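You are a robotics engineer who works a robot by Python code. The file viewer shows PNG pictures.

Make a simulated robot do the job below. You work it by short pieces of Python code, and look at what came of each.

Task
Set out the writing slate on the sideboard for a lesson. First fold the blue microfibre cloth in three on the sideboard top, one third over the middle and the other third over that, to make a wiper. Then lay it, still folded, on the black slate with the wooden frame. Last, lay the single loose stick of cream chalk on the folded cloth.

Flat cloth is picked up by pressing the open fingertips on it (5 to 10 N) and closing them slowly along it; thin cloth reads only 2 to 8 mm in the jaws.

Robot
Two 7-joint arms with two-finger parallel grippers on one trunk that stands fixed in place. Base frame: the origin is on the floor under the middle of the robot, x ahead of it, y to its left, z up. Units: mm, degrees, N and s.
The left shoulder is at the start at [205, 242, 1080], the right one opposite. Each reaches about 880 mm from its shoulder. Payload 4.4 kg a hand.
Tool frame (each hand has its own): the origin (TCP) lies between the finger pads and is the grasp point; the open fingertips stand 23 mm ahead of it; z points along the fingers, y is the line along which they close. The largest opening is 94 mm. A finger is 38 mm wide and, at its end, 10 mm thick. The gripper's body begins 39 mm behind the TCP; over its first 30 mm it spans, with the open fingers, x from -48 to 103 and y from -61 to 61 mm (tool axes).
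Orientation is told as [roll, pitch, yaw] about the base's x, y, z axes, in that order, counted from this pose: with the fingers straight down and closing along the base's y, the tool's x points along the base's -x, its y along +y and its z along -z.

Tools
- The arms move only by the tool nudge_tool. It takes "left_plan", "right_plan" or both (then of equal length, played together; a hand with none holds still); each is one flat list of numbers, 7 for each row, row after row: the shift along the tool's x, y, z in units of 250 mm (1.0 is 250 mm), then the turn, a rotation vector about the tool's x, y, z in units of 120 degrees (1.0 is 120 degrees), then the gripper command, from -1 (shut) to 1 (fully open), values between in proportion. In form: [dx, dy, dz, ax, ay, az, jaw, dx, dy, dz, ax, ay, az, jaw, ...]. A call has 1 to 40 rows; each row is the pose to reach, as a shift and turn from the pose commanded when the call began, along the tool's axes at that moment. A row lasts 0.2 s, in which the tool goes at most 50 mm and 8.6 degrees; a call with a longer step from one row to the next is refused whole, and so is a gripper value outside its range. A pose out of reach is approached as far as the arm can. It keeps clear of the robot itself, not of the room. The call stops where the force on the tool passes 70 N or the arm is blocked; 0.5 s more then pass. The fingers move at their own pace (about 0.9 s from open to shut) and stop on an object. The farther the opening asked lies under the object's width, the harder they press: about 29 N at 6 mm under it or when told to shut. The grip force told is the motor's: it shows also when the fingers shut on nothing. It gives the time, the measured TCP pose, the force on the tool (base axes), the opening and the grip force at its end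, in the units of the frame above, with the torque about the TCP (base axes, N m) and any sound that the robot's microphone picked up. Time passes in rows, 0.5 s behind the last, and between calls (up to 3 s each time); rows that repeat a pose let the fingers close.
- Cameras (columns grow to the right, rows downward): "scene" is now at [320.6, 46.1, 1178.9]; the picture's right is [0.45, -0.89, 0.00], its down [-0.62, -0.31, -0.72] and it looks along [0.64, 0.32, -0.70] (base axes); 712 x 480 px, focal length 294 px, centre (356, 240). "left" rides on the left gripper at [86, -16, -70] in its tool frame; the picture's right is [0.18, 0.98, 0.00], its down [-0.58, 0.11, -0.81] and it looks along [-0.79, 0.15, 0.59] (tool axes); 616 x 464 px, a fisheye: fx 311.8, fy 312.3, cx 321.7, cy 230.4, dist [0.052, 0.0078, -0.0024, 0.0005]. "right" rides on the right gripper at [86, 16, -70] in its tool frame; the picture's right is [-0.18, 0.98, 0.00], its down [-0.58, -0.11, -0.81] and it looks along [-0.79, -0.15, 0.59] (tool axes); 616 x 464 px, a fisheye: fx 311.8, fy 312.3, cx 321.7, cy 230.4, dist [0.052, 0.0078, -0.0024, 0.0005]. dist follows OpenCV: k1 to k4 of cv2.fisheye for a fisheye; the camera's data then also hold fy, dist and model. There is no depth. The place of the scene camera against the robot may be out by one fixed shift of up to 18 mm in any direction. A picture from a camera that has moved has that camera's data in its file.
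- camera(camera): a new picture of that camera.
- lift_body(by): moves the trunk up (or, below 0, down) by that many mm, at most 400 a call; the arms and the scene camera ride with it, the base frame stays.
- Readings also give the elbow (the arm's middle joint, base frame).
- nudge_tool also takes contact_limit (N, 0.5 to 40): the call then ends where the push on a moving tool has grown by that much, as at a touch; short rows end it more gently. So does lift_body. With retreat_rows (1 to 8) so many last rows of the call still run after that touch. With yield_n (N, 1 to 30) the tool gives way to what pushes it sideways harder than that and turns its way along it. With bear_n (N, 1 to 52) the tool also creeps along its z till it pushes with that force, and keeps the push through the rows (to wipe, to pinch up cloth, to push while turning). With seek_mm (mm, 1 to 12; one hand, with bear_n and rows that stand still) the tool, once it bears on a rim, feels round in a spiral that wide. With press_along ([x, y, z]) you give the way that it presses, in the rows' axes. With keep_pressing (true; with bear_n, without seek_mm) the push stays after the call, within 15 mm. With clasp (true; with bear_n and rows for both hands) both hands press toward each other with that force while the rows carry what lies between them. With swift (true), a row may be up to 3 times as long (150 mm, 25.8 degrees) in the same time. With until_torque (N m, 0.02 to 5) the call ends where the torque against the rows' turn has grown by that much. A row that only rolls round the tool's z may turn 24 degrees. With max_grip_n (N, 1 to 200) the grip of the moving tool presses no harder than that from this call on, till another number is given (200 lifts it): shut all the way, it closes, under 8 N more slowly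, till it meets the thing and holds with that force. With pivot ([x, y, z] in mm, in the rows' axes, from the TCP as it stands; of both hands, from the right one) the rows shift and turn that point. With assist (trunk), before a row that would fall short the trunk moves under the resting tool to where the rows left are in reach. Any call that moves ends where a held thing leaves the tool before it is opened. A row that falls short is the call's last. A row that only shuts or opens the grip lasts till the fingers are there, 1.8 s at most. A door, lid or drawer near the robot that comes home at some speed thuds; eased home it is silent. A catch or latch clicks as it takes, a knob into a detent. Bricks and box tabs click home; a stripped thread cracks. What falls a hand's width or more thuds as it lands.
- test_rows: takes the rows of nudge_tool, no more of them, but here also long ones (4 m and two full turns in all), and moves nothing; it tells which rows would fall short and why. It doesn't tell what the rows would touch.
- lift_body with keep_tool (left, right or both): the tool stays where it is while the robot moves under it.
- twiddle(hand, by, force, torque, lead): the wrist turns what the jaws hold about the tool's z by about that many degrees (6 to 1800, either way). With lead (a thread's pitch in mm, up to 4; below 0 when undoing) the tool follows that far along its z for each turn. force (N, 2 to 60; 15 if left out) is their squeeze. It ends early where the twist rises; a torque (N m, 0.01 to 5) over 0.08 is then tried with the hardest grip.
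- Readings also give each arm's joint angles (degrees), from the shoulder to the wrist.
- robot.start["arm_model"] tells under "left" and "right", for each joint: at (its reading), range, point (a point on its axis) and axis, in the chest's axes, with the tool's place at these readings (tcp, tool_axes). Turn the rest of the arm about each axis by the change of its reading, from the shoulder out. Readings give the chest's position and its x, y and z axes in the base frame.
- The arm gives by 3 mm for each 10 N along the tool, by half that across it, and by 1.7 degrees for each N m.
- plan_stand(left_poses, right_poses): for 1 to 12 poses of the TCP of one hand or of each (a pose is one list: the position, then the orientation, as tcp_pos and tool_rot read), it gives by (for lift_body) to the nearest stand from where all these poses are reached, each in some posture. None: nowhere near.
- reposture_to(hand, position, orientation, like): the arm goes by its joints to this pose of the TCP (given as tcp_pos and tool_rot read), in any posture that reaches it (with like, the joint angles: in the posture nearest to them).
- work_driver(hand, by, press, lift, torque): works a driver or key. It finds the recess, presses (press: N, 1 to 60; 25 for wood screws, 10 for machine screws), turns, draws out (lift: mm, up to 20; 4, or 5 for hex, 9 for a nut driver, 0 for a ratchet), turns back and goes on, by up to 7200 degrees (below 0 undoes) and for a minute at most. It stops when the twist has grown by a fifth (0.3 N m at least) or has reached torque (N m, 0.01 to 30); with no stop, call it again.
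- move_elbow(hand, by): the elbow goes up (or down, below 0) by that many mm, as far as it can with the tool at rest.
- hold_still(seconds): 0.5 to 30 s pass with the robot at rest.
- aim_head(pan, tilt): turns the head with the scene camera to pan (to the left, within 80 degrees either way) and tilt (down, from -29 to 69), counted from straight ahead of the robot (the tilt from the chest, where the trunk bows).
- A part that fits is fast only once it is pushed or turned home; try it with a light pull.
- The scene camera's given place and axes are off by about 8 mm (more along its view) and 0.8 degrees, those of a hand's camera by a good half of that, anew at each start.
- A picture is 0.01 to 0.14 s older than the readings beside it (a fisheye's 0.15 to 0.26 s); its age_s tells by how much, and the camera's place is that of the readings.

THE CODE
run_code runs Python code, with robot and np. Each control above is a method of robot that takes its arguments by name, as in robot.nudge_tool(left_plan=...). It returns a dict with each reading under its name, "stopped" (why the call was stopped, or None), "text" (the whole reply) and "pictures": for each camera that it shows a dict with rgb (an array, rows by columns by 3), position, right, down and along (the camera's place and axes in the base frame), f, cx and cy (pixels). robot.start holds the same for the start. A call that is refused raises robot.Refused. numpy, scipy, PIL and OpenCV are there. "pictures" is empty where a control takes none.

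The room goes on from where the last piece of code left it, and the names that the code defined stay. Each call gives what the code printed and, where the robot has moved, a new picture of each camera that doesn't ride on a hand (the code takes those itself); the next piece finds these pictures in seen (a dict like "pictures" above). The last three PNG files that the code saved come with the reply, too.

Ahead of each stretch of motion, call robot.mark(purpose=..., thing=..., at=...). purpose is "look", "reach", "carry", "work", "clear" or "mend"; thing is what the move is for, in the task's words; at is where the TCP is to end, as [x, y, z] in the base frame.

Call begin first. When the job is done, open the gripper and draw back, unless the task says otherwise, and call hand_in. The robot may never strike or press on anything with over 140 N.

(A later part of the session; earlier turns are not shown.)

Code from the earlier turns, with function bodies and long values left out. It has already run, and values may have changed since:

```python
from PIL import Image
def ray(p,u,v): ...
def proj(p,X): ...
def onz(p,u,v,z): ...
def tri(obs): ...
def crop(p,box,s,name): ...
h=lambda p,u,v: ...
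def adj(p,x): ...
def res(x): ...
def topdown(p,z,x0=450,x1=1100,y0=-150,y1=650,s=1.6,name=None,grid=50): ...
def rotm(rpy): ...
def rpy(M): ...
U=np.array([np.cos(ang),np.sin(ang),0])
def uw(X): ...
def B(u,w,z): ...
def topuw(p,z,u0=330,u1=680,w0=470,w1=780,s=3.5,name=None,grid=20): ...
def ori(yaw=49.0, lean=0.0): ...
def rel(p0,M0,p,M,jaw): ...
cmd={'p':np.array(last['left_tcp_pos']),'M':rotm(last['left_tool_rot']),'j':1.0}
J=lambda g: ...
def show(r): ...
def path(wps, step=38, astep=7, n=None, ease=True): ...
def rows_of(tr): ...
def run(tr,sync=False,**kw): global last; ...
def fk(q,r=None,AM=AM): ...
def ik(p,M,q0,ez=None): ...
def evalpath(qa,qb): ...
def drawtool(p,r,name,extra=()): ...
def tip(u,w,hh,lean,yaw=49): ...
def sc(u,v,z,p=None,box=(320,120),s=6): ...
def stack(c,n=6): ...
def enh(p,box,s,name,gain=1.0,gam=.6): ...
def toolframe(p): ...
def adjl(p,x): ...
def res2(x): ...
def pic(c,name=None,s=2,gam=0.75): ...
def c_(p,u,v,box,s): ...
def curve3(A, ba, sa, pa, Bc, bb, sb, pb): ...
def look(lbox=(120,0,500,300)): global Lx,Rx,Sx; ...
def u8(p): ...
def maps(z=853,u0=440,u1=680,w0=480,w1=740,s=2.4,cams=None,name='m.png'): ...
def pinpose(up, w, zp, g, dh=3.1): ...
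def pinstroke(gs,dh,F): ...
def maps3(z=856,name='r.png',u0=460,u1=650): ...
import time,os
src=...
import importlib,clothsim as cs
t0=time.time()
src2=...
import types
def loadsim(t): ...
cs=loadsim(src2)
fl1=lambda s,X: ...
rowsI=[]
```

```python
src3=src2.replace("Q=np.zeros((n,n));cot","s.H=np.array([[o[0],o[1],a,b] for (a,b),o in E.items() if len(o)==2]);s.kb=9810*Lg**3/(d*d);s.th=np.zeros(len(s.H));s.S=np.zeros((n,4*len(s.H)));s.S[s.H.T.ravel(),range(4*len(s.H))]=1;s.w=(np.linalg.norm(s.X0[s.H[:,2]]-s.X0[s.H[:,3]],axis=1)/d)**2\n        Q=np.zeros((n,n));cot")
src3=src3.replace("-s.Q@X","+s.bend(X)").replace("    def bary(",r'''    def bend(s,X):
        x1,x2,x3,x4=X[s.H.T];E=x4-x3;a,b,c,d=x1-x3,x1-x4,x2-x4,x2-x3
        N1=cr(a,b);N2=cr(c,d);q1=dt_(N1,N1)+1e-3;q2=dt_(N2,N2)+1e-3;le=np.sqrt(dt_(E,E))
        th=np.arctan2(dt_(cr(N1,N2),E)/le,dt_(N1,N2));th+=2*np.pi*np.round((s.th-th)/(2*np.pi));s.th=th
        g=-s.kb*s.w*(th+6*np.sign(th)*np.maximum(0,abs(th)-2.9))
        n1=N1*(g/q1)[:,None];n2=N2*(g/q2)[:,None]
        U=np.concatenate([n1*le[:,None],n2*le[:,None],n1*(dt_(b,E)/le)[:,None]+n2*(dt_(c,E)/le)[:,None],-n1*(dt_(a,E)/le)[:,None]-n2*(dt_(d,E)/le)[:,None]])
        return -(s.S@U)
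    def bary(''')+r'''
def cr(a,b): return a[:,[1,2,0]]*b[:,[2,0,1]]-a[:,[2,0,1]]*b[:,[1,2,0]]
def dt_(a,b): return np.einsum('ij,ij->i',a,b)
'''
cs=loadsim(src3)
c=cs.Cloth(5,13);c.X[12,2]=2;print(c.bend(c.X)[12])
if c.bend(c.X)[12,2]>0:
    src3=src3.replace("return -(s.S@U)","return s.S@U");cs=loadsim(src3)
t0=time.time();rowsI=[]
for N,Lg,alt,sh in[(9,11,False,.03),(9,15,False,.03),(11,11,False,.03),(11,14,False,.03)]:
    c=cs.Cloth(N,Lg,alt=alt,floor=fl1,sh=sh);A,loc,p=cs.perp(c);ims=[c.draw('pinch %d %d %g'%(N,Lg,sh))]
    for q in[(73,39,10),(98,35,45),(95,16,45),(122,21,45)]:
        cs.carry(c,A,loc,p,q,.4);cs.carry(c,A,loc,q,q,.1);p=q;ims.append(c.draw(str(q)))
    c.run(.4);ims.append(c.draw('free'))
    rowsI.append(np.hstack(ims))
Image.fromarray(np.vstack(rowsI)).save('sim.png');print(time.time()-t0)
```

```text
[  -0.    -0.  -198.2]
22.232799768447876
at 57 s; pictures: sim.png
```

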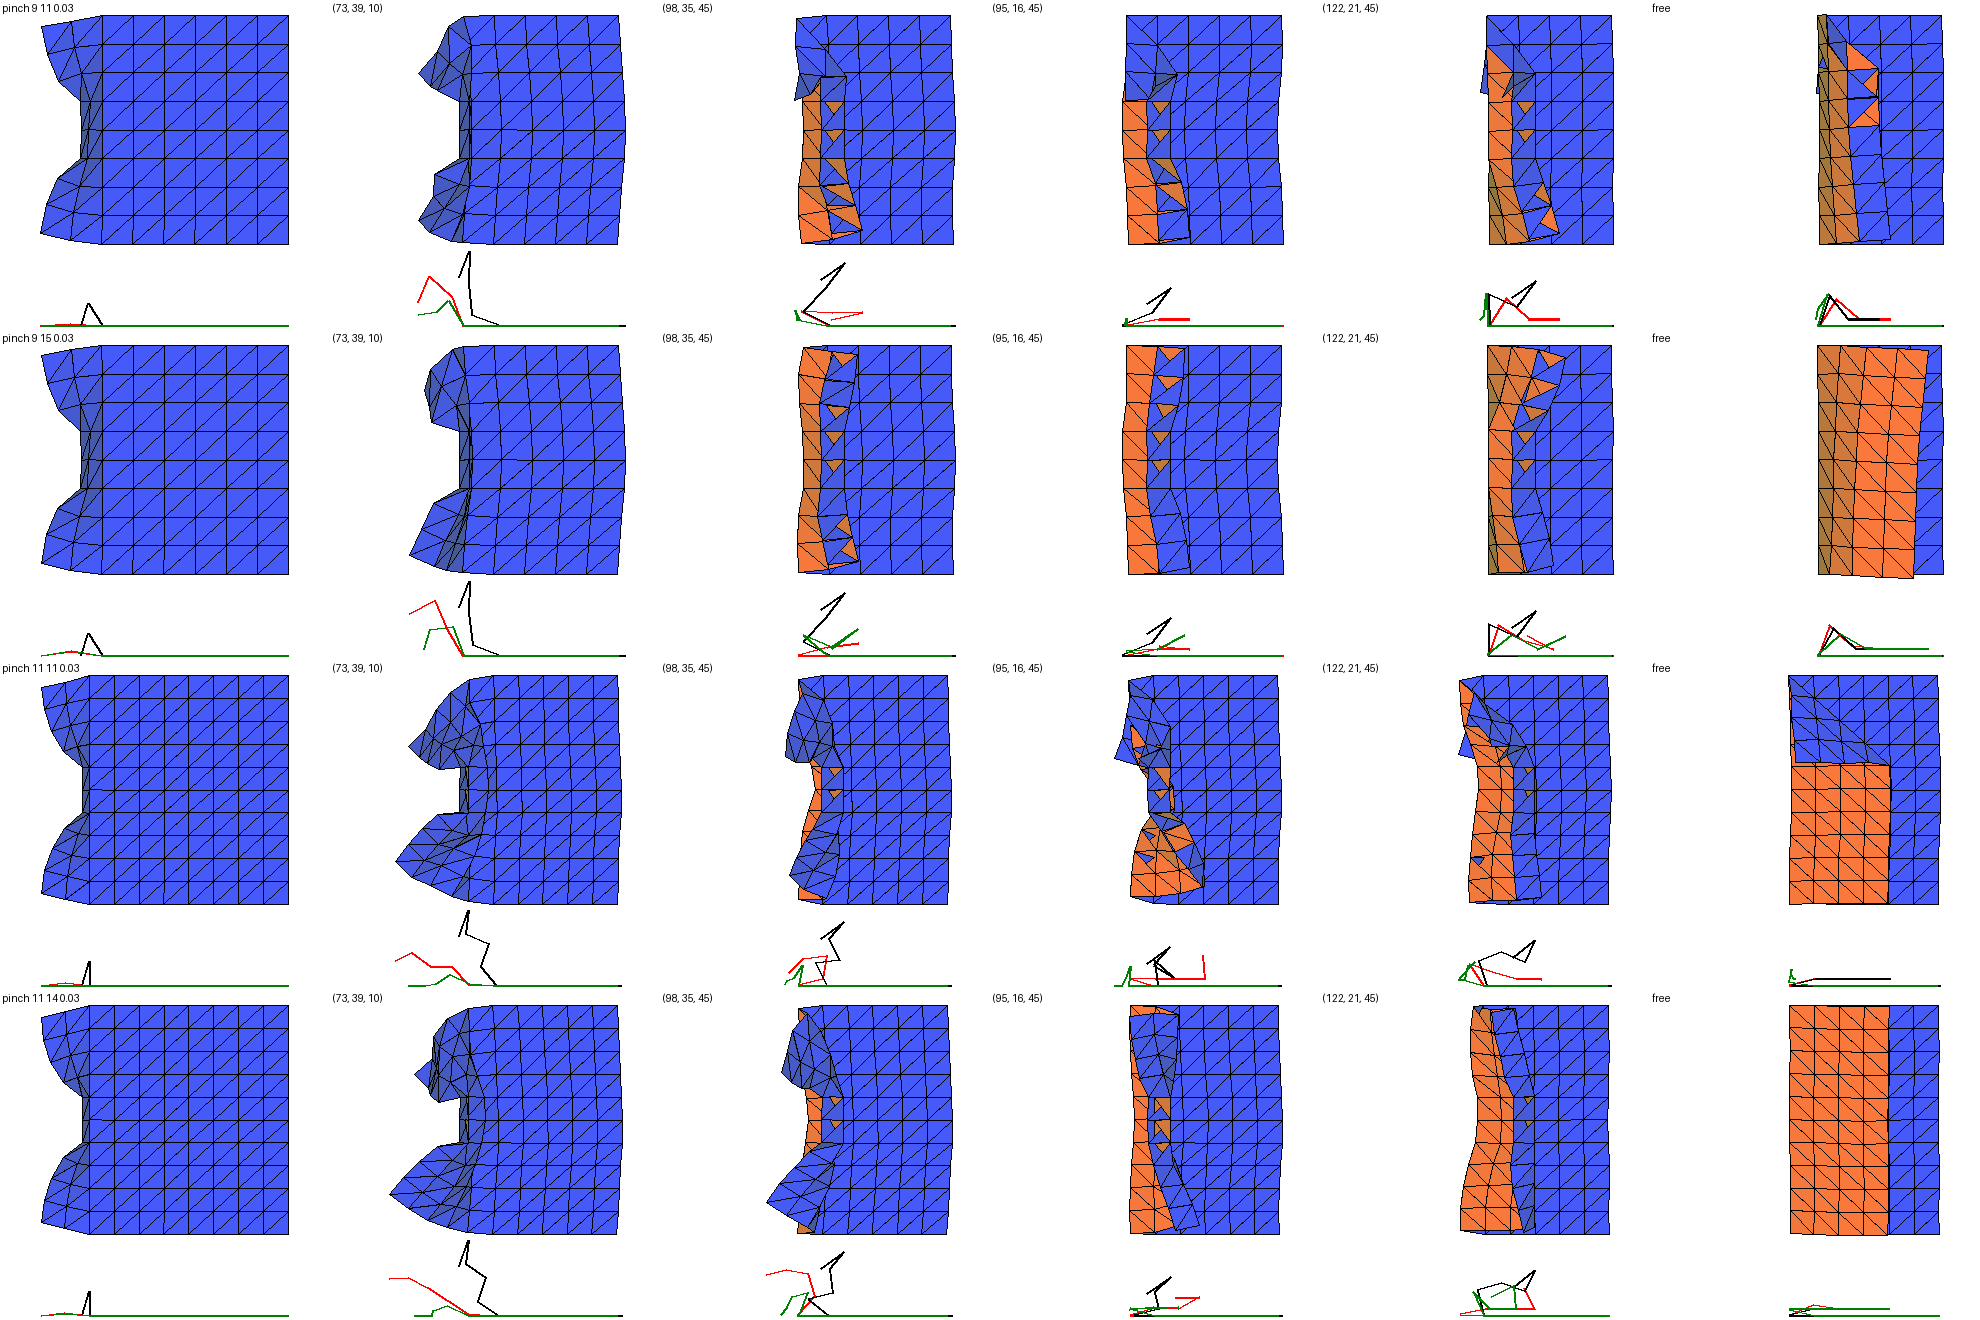

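```python
t0=time.time();rowsI=[]
for N,Lg,alt,sh in[(9,19,False,.03),(9,22,False,.3),(11,18,False,.05),(11,21,False,.3)]:
    c=cs.Cloth(N,Lg,alt=alt,floor=fl1,sh=sh);A,loc,p=cs.perp(c);ims=[c.draw('pinch %d %d %g'%(N,Lg,sh))]
    for q in[(73,39,10),(98,35,45),(95,16,45),(122,21,45)]:
        cs.carry(c,A,loc,p,q,.4);cs.carry(c,A,loc,q,q,.1);p=q;ims.append(c.draw(str(q)))
    c.run(.4);ims.append(c.draw('free'))
    rowsI.append(np.hstack(ims))
Image.fromarray(np.vstack(rowsI)).save('sim.png');print(time.time()-t0)
```

```text
24.983977794647217
at 57 s; pictures: sim.png
```

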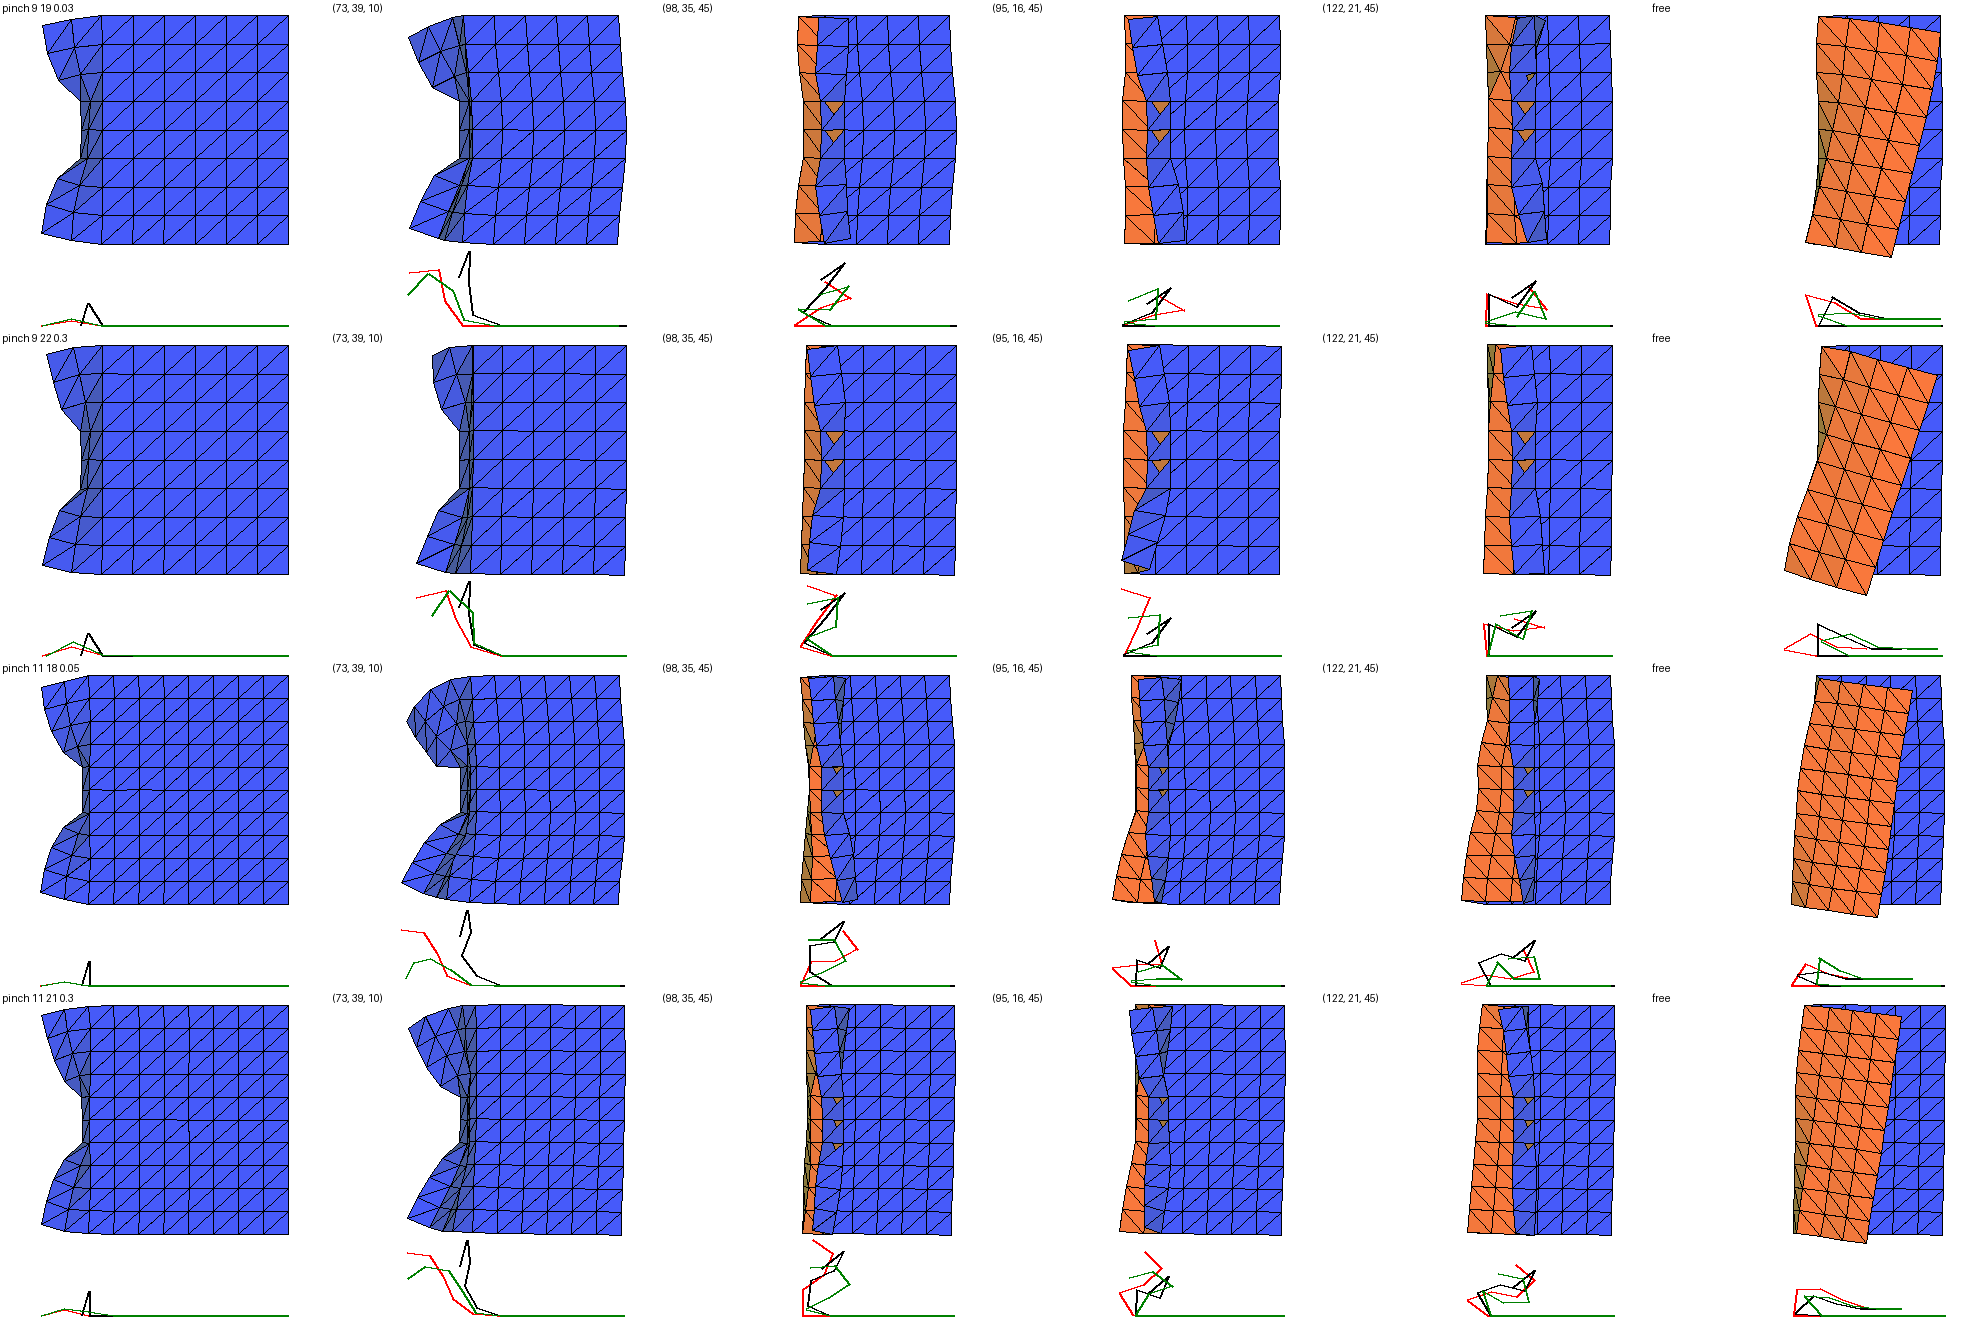

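```python
fl2=lambda s,X:np.where(s.X0[:,0]<62,np.clip((X[:,0]-66)*1.0,0,8),0.)
models=[(9,19,False,.05),(10,19,False,.2),(11,18,False,.05),(11,20,True,.2)]
def trial(grip,wps,name,models=models):
    rowsI=[]
    for N,Lg,alt,sh in models:
        c=cs.Cloth(N,Lg,alt=alt,floor=fl2,sh=sh,mu=.7);A,loc,p=grip(c);ims=[c.draw('pinch %d %d %g'%(N,Lg,sh))]
        for q in wps:
            cs.carry(c,A,loc,p,q,.4);cs.carry(c,A,loc,q,q,.08);p=q;ims.append(c.draw(str(q)))
        c.run(.3,damp=40);c.run(.35,damp=12);ims.append(c.draw('free'))
        rowsI.append(np.hstack(ims))
    Image.fromarray(np.vstack(rowsI)).save(name)
t0=time.time()
trial(cs.par,[(30,42,15),(75,52,35),(112,22,38)],'sim.png');print(time.time()-t0)
trial(cs.perp,[(50,28,20),(72,34,50),(88,24,55)],'sim2.png');print(time.time()-t0)
```

```text
37.70431876182556
66.81557631492615
at 57 s; pictures: sim.png, sim2.png
```

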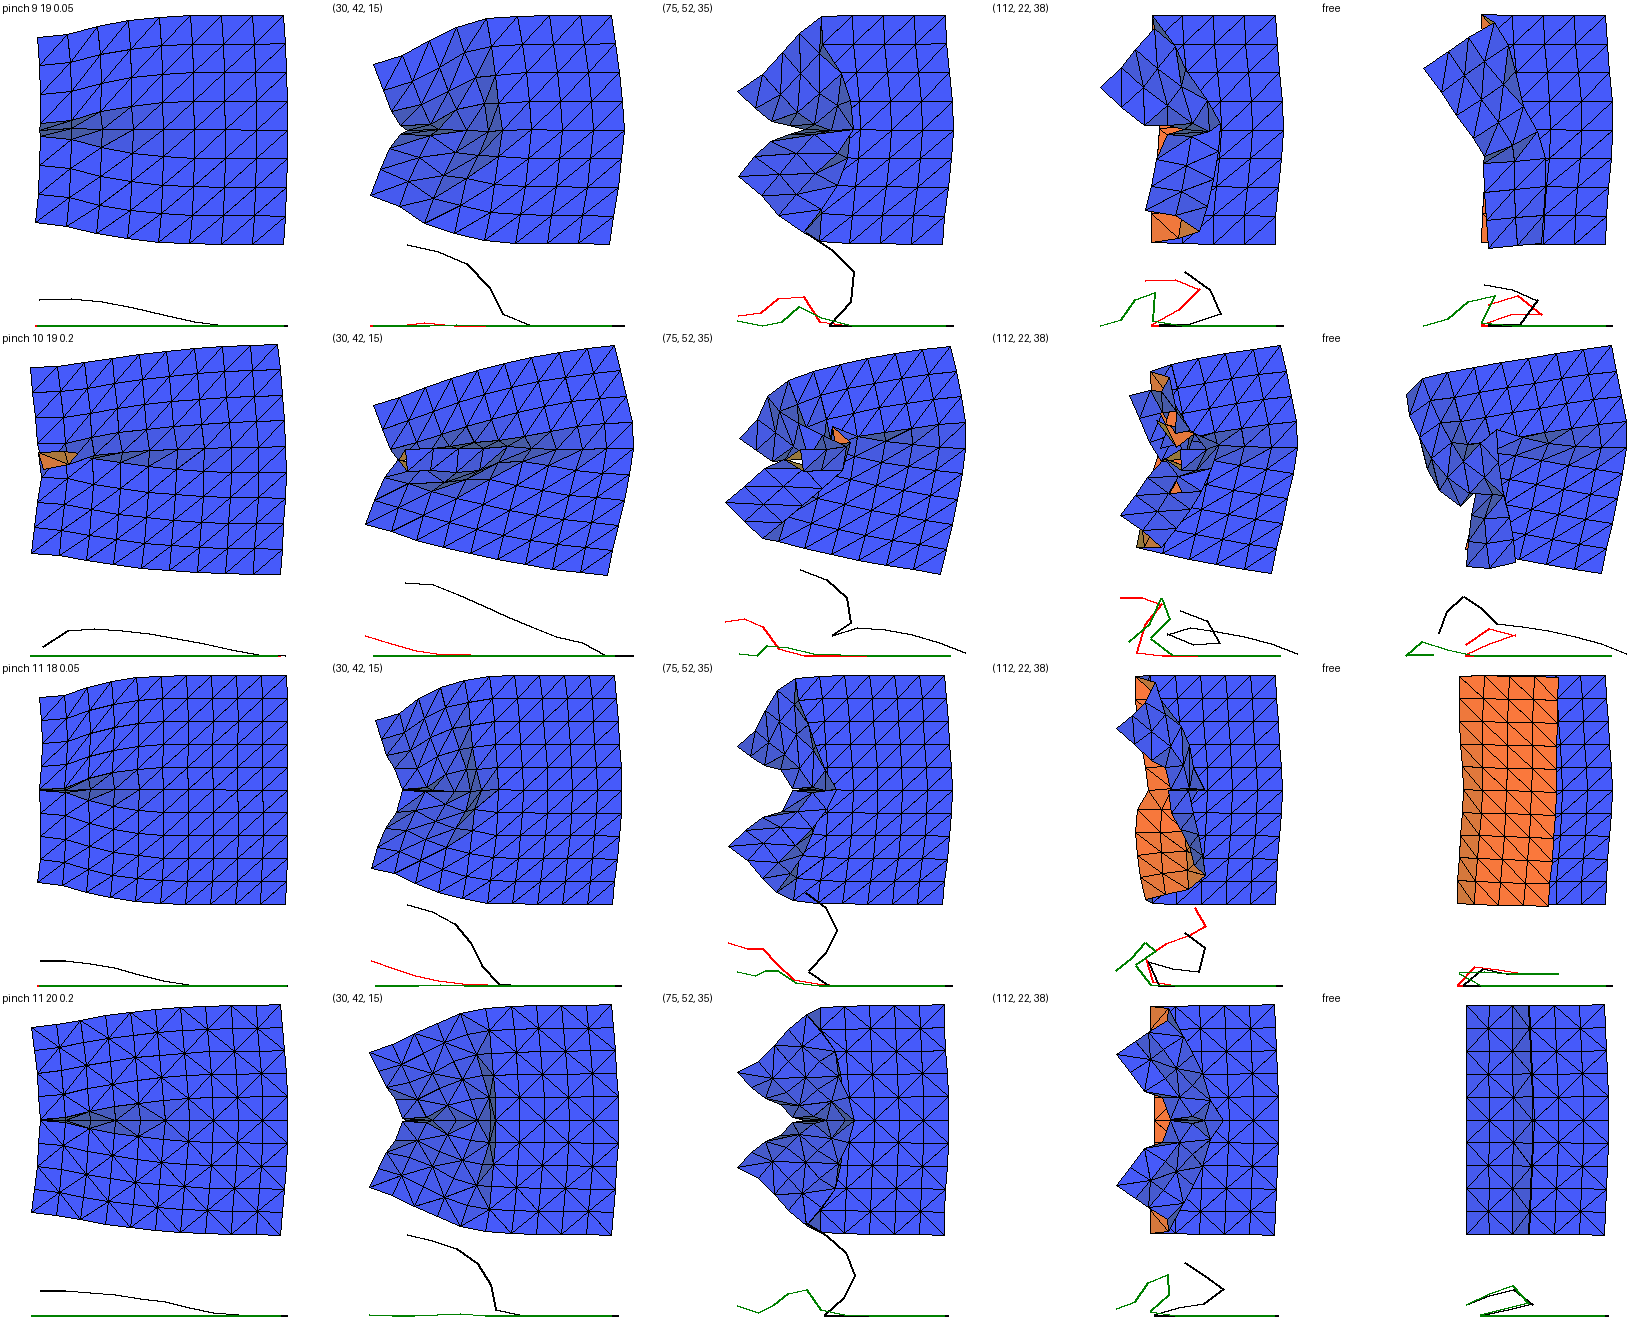

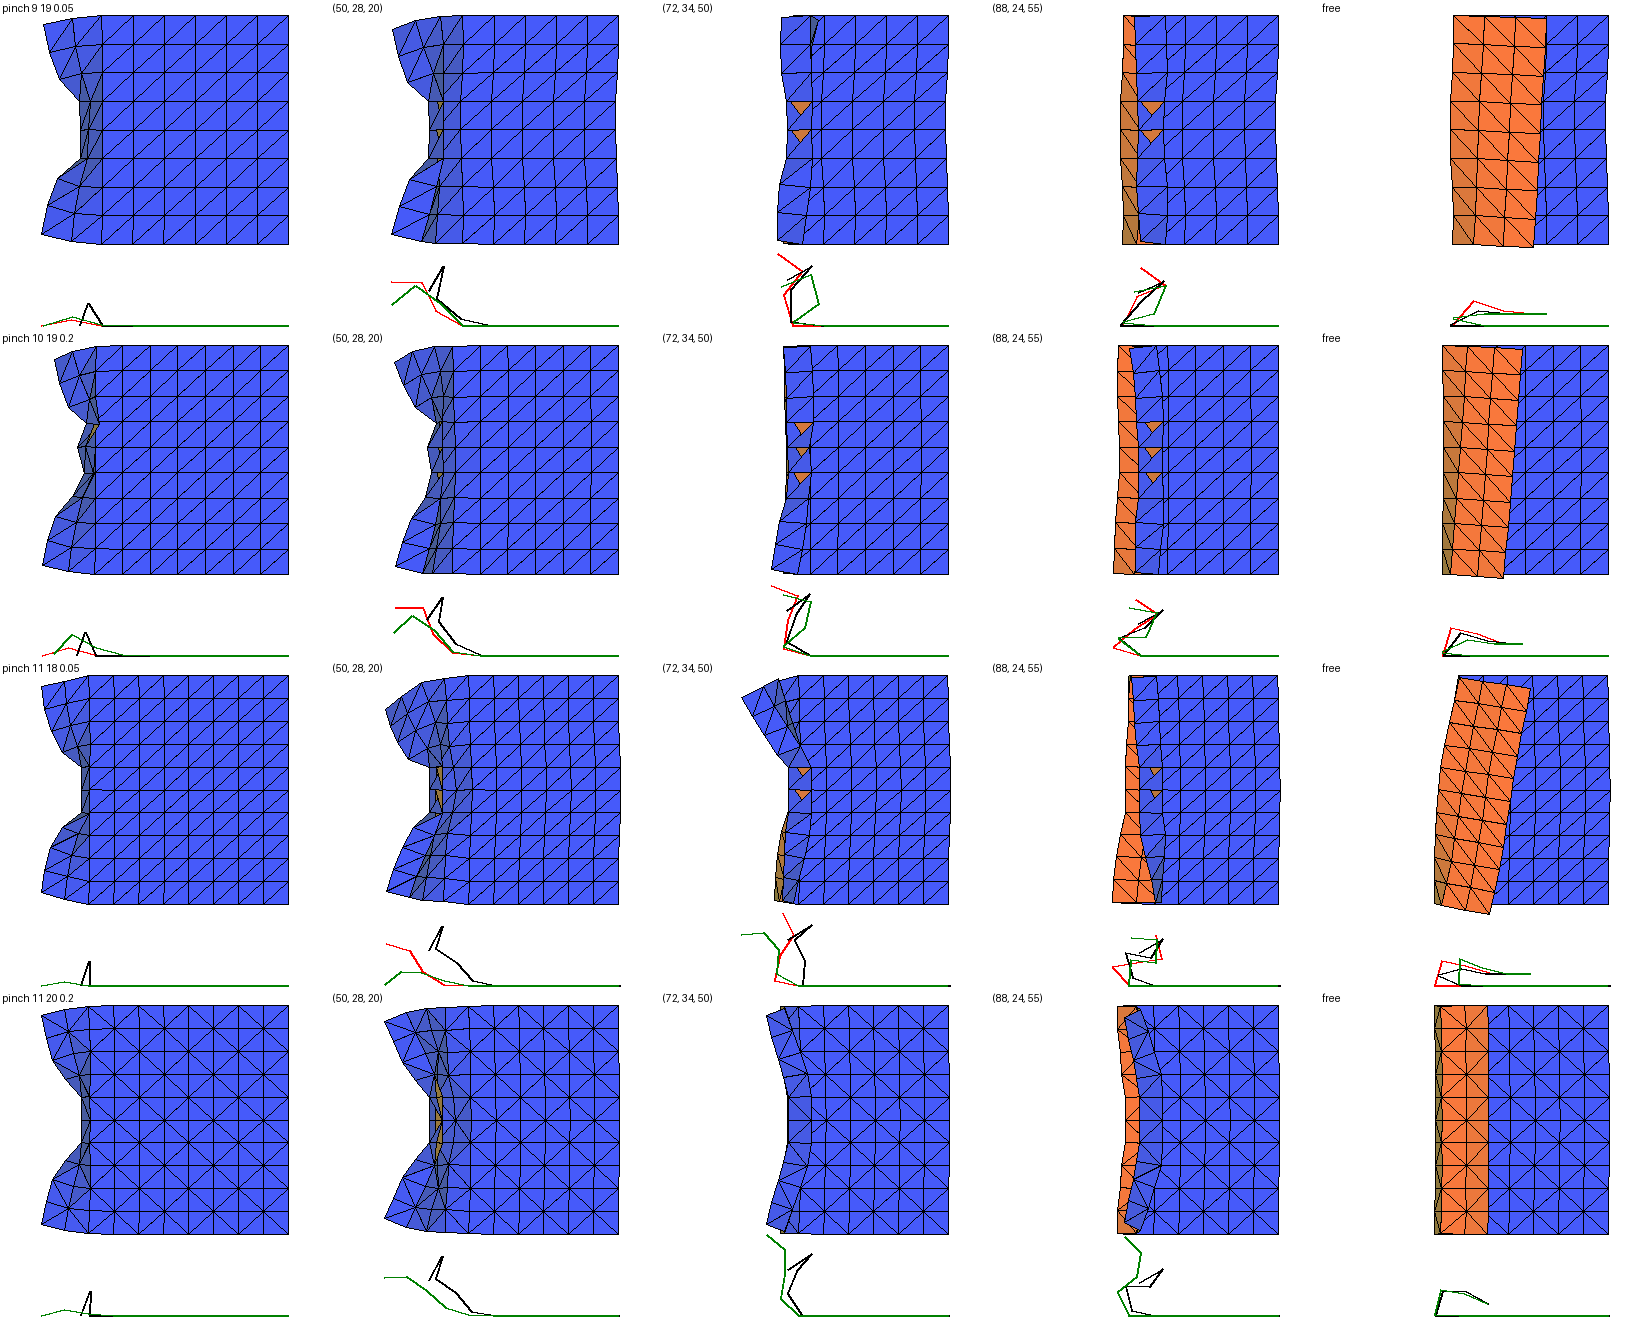

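```python
a=tip(566,612,20,2);b=tip(588,611,17,0);c=tip(590.5,611,10,0)
tr=path([(a[0],a[1],J(70)),(b[0],b[1],J(35)),(c[0],c[1],J(35))],n=7)
full=tr+[(lambda t:(t[0],t[1],J(6)))(tip(*q)) for q in[(590,611,4,0),(575,611,4,0),(561,611,31,-20),(539,611,38,-50),(523,611,27,-55),(535,611,50,-55)]]
print(robot.test_rows(left_plan=rows_of(full))['text'])
robot.mark(purpose='reach',thing='blue microfibre cloth',at=B(590.5,611,877).round().tolist())
r=run(tr);look();maps3(853)
```

```text
every row is in reach
stop None | t 58.6 | tcp [846.1, 72.9, 881.2] uw [590.7 610.1 881.2] rot [0.0, -0.4, 49.1] F [-0.8, 0.3, -0.3] T [-0.01, 0.0, -0.01] gap 35.3 grip 0.0 elbow [585.2, 268.0, 1158.0] q [129.6, 38.1, -112.2, 60.9, 117.9, -67.9, 91.4]
at 59 s; pictures: scene, a.png, l.png, r.png
```

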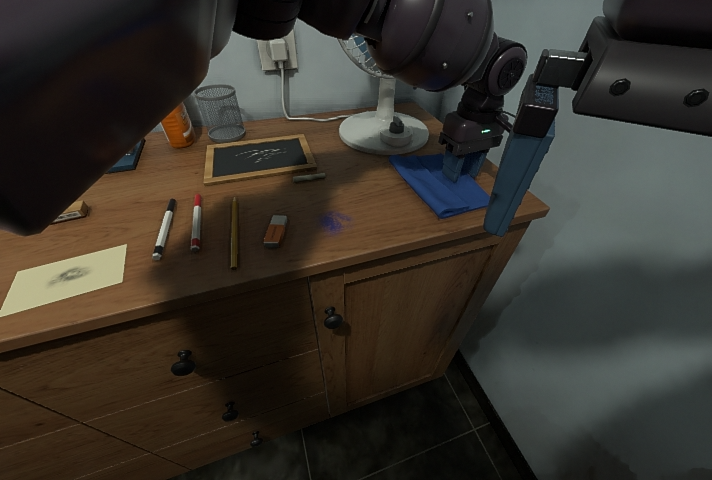

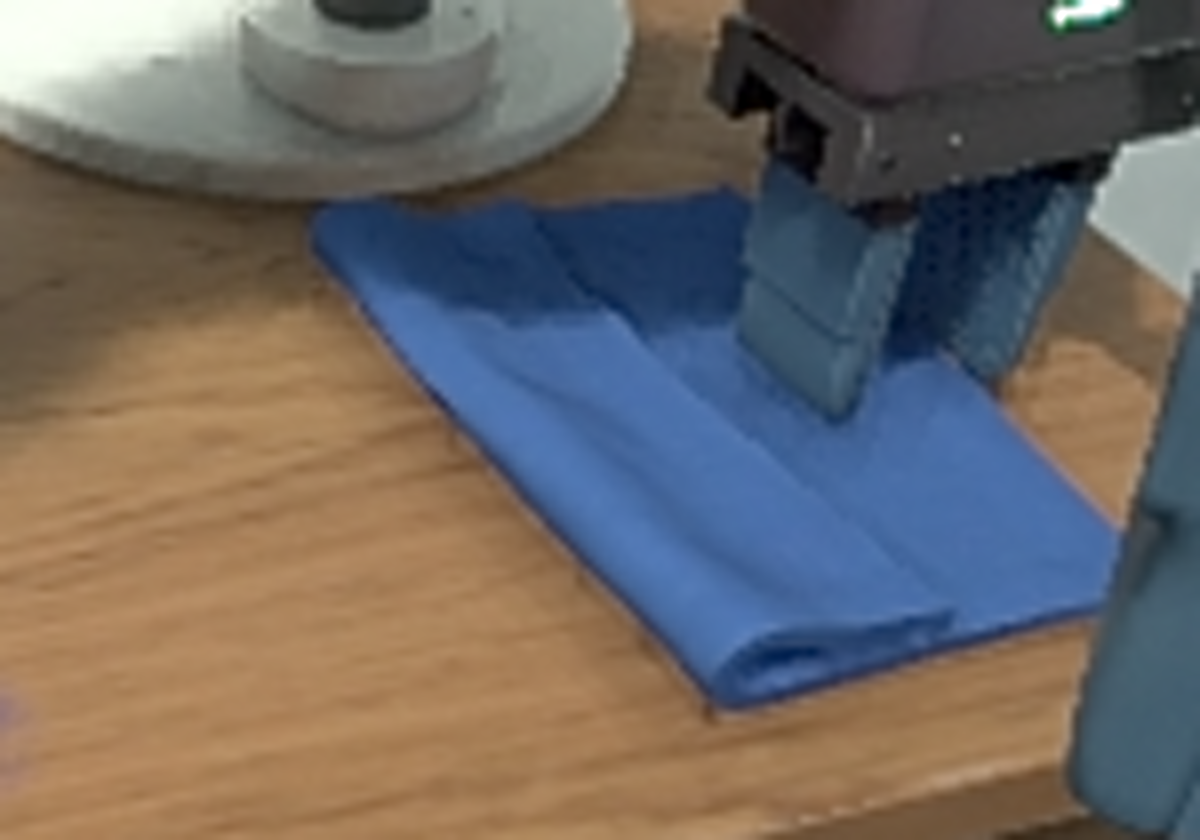

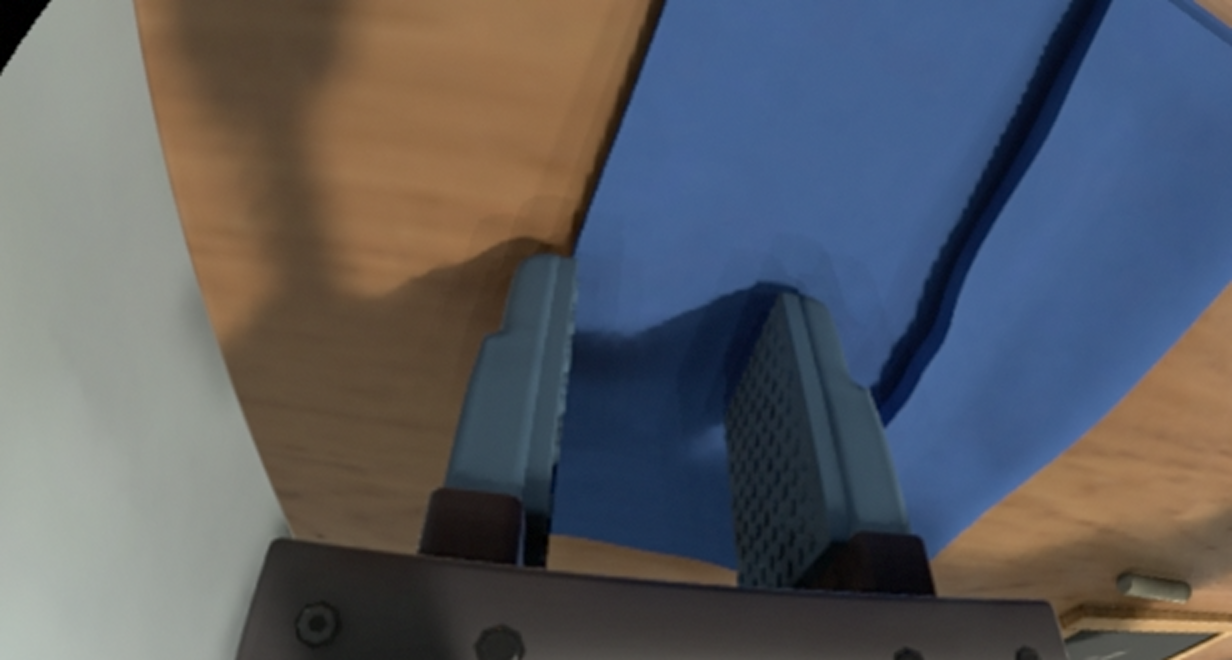

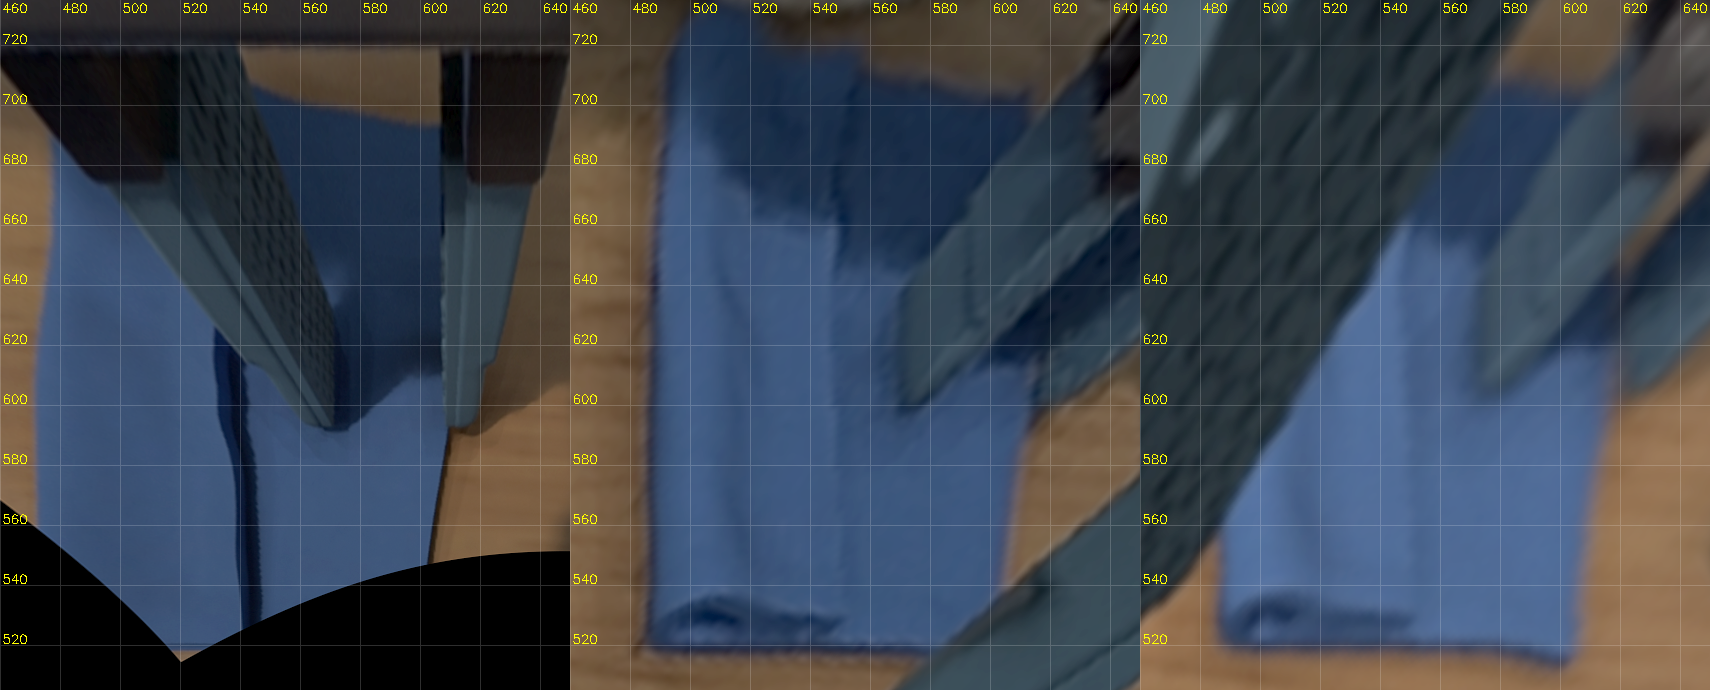

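```python
tr=[(B(587.5,611,z),ori(),J(35)) for z in (880,877,874,871,868)]
r=run(tr,contact_limit=3)
robot.mark(purpose='work',thing='blue microfibre cloth',at=B(574,611,877).round().tolist())
p0=cmd['p'].copy()
gs=[35,35,35,31,27,23,19,15,11,6,6,6,6]
tr=[(p0-U*min(14,(35-g)*0.48),ori(),J(g)) for g in gs]
r=run(tr,bear_n=6.5);look()
```

```text
clock: 59.8
stop stopped in row 3 (left hand): the force on the tool changed by as much as was asked; the commanded pose now lies on the row's line, as far along as the tool got | t 59.8 | tcp [843.2, 75.8, 877.7] uw [586.6 610.4 877.7] rot [0.0, -0.4, 49.1] F [-0.2, -0.3, 1.4] T [0.02, 0.01, 0.02] gap 35.3 grip 0.0 elbow [582.3, 271.7, 1158.7] q [129.4, 38.4, -112.2, 61.5, 117.4, -67.6, 91.7]
clock: 63.0
stop None | t 63.0 | tcp [832.1, 82.6, 877.6] uw [573.8 608.2 877.6] rot [-0.5, -0.3, 49.2] F [0.2, -1.4, 7.3] T [-0.04, 0.0, 0.01] gap 7.8 grip 17.4 elbow [581.4, 289.2, 1165.1] q [129.8, 41.0, -112.3, 66.2, 116.3, -66.0, 93.6]
at 63 s; pictures: scene, a.png, l.png, r.png
```

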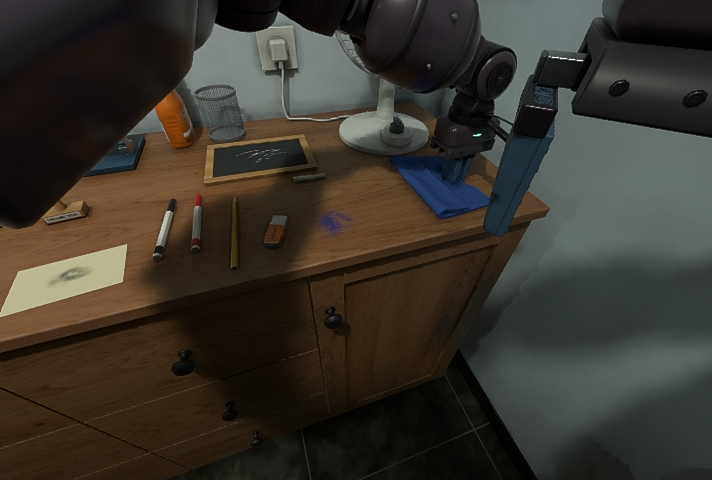

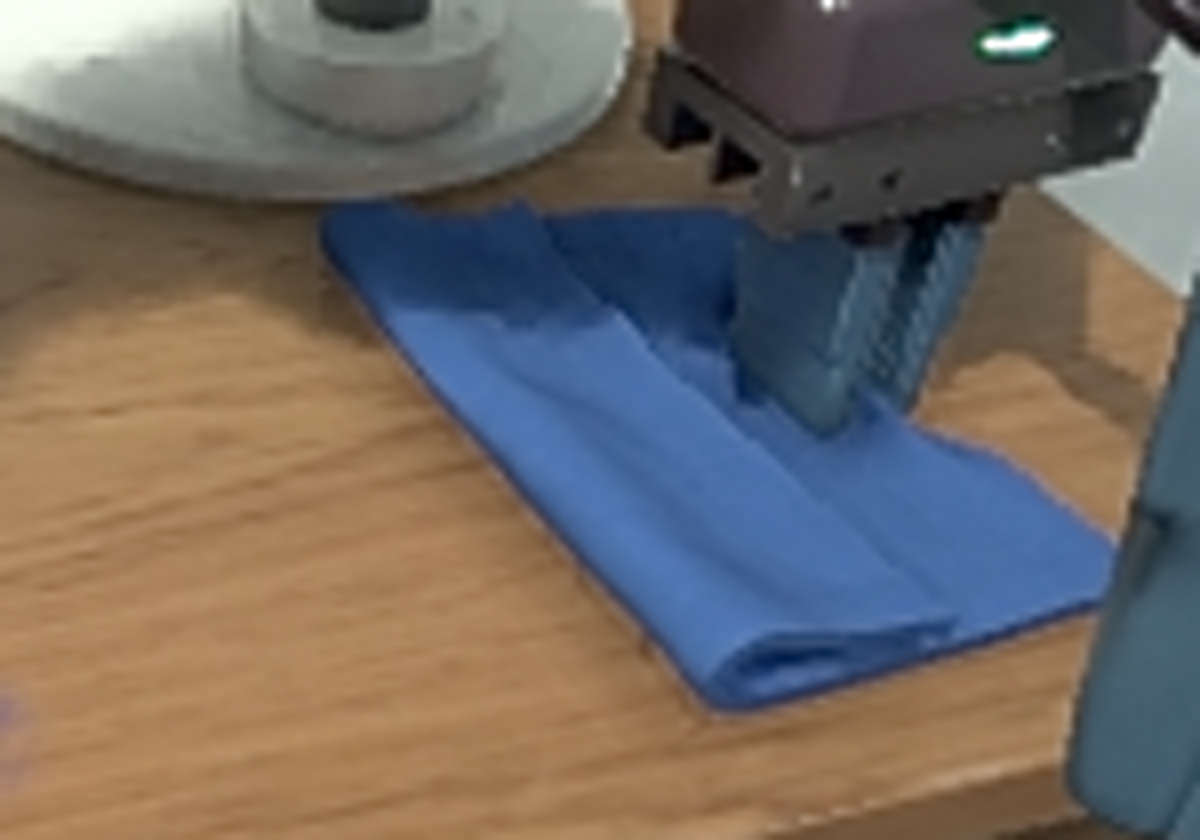

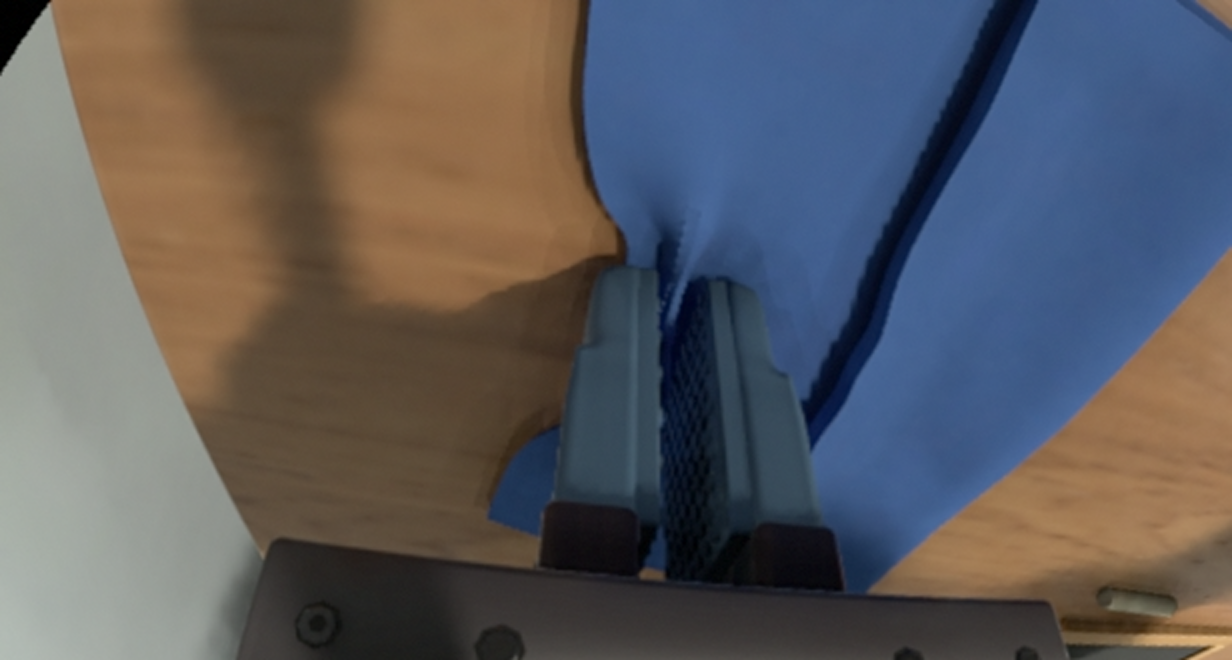

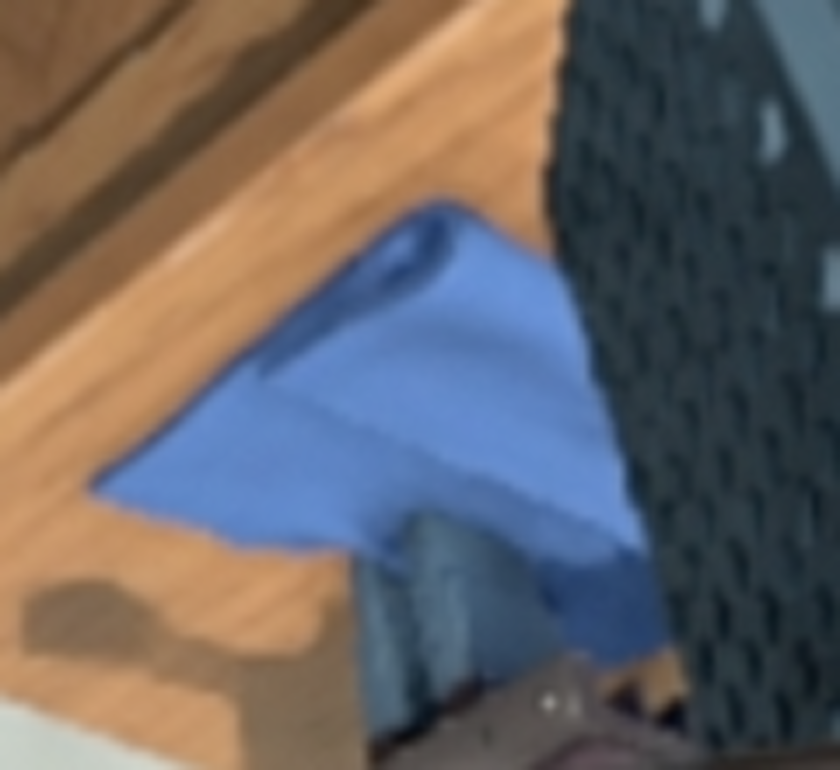

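```python
wps=[tip(*q)+(J(6),) for q in[(570,610,13,-6),(559,610,27,-24),(540,610,34,-48),(527,610,31,-55)]]
robot.mark(purpose='work',thing='blue microfibre cloth',at=wps[-1][0].round().tolist())
tr=path(wps,astep=6)
print(len(tr),robot.test_rows(left_plan=rows_of(tr))['text'])
r=run(tr);look()
```

```text
13 every row is in reach
clock: 64.7
stop stopped in row 6 (left hand): the held thing left the tool; the commanded pose is now the measured one | t 64.7 | tcp [820.3, 97.1, 889.5] uw [555.4 611.4 889.5] rot [-16.5, 0.1, 48.7] F [0.0, 0.1, -1.2] T [0.0, -0.01, 0.01] gap 5.8 grip 12.3 elbow [563.8, 354.6, 1185.4] q [131.2, 51.7, -111.6, 82.6, 107.1, -48.2, 101.5]
at 65 s; pictures: scene, a.png, l.png, r.png
```

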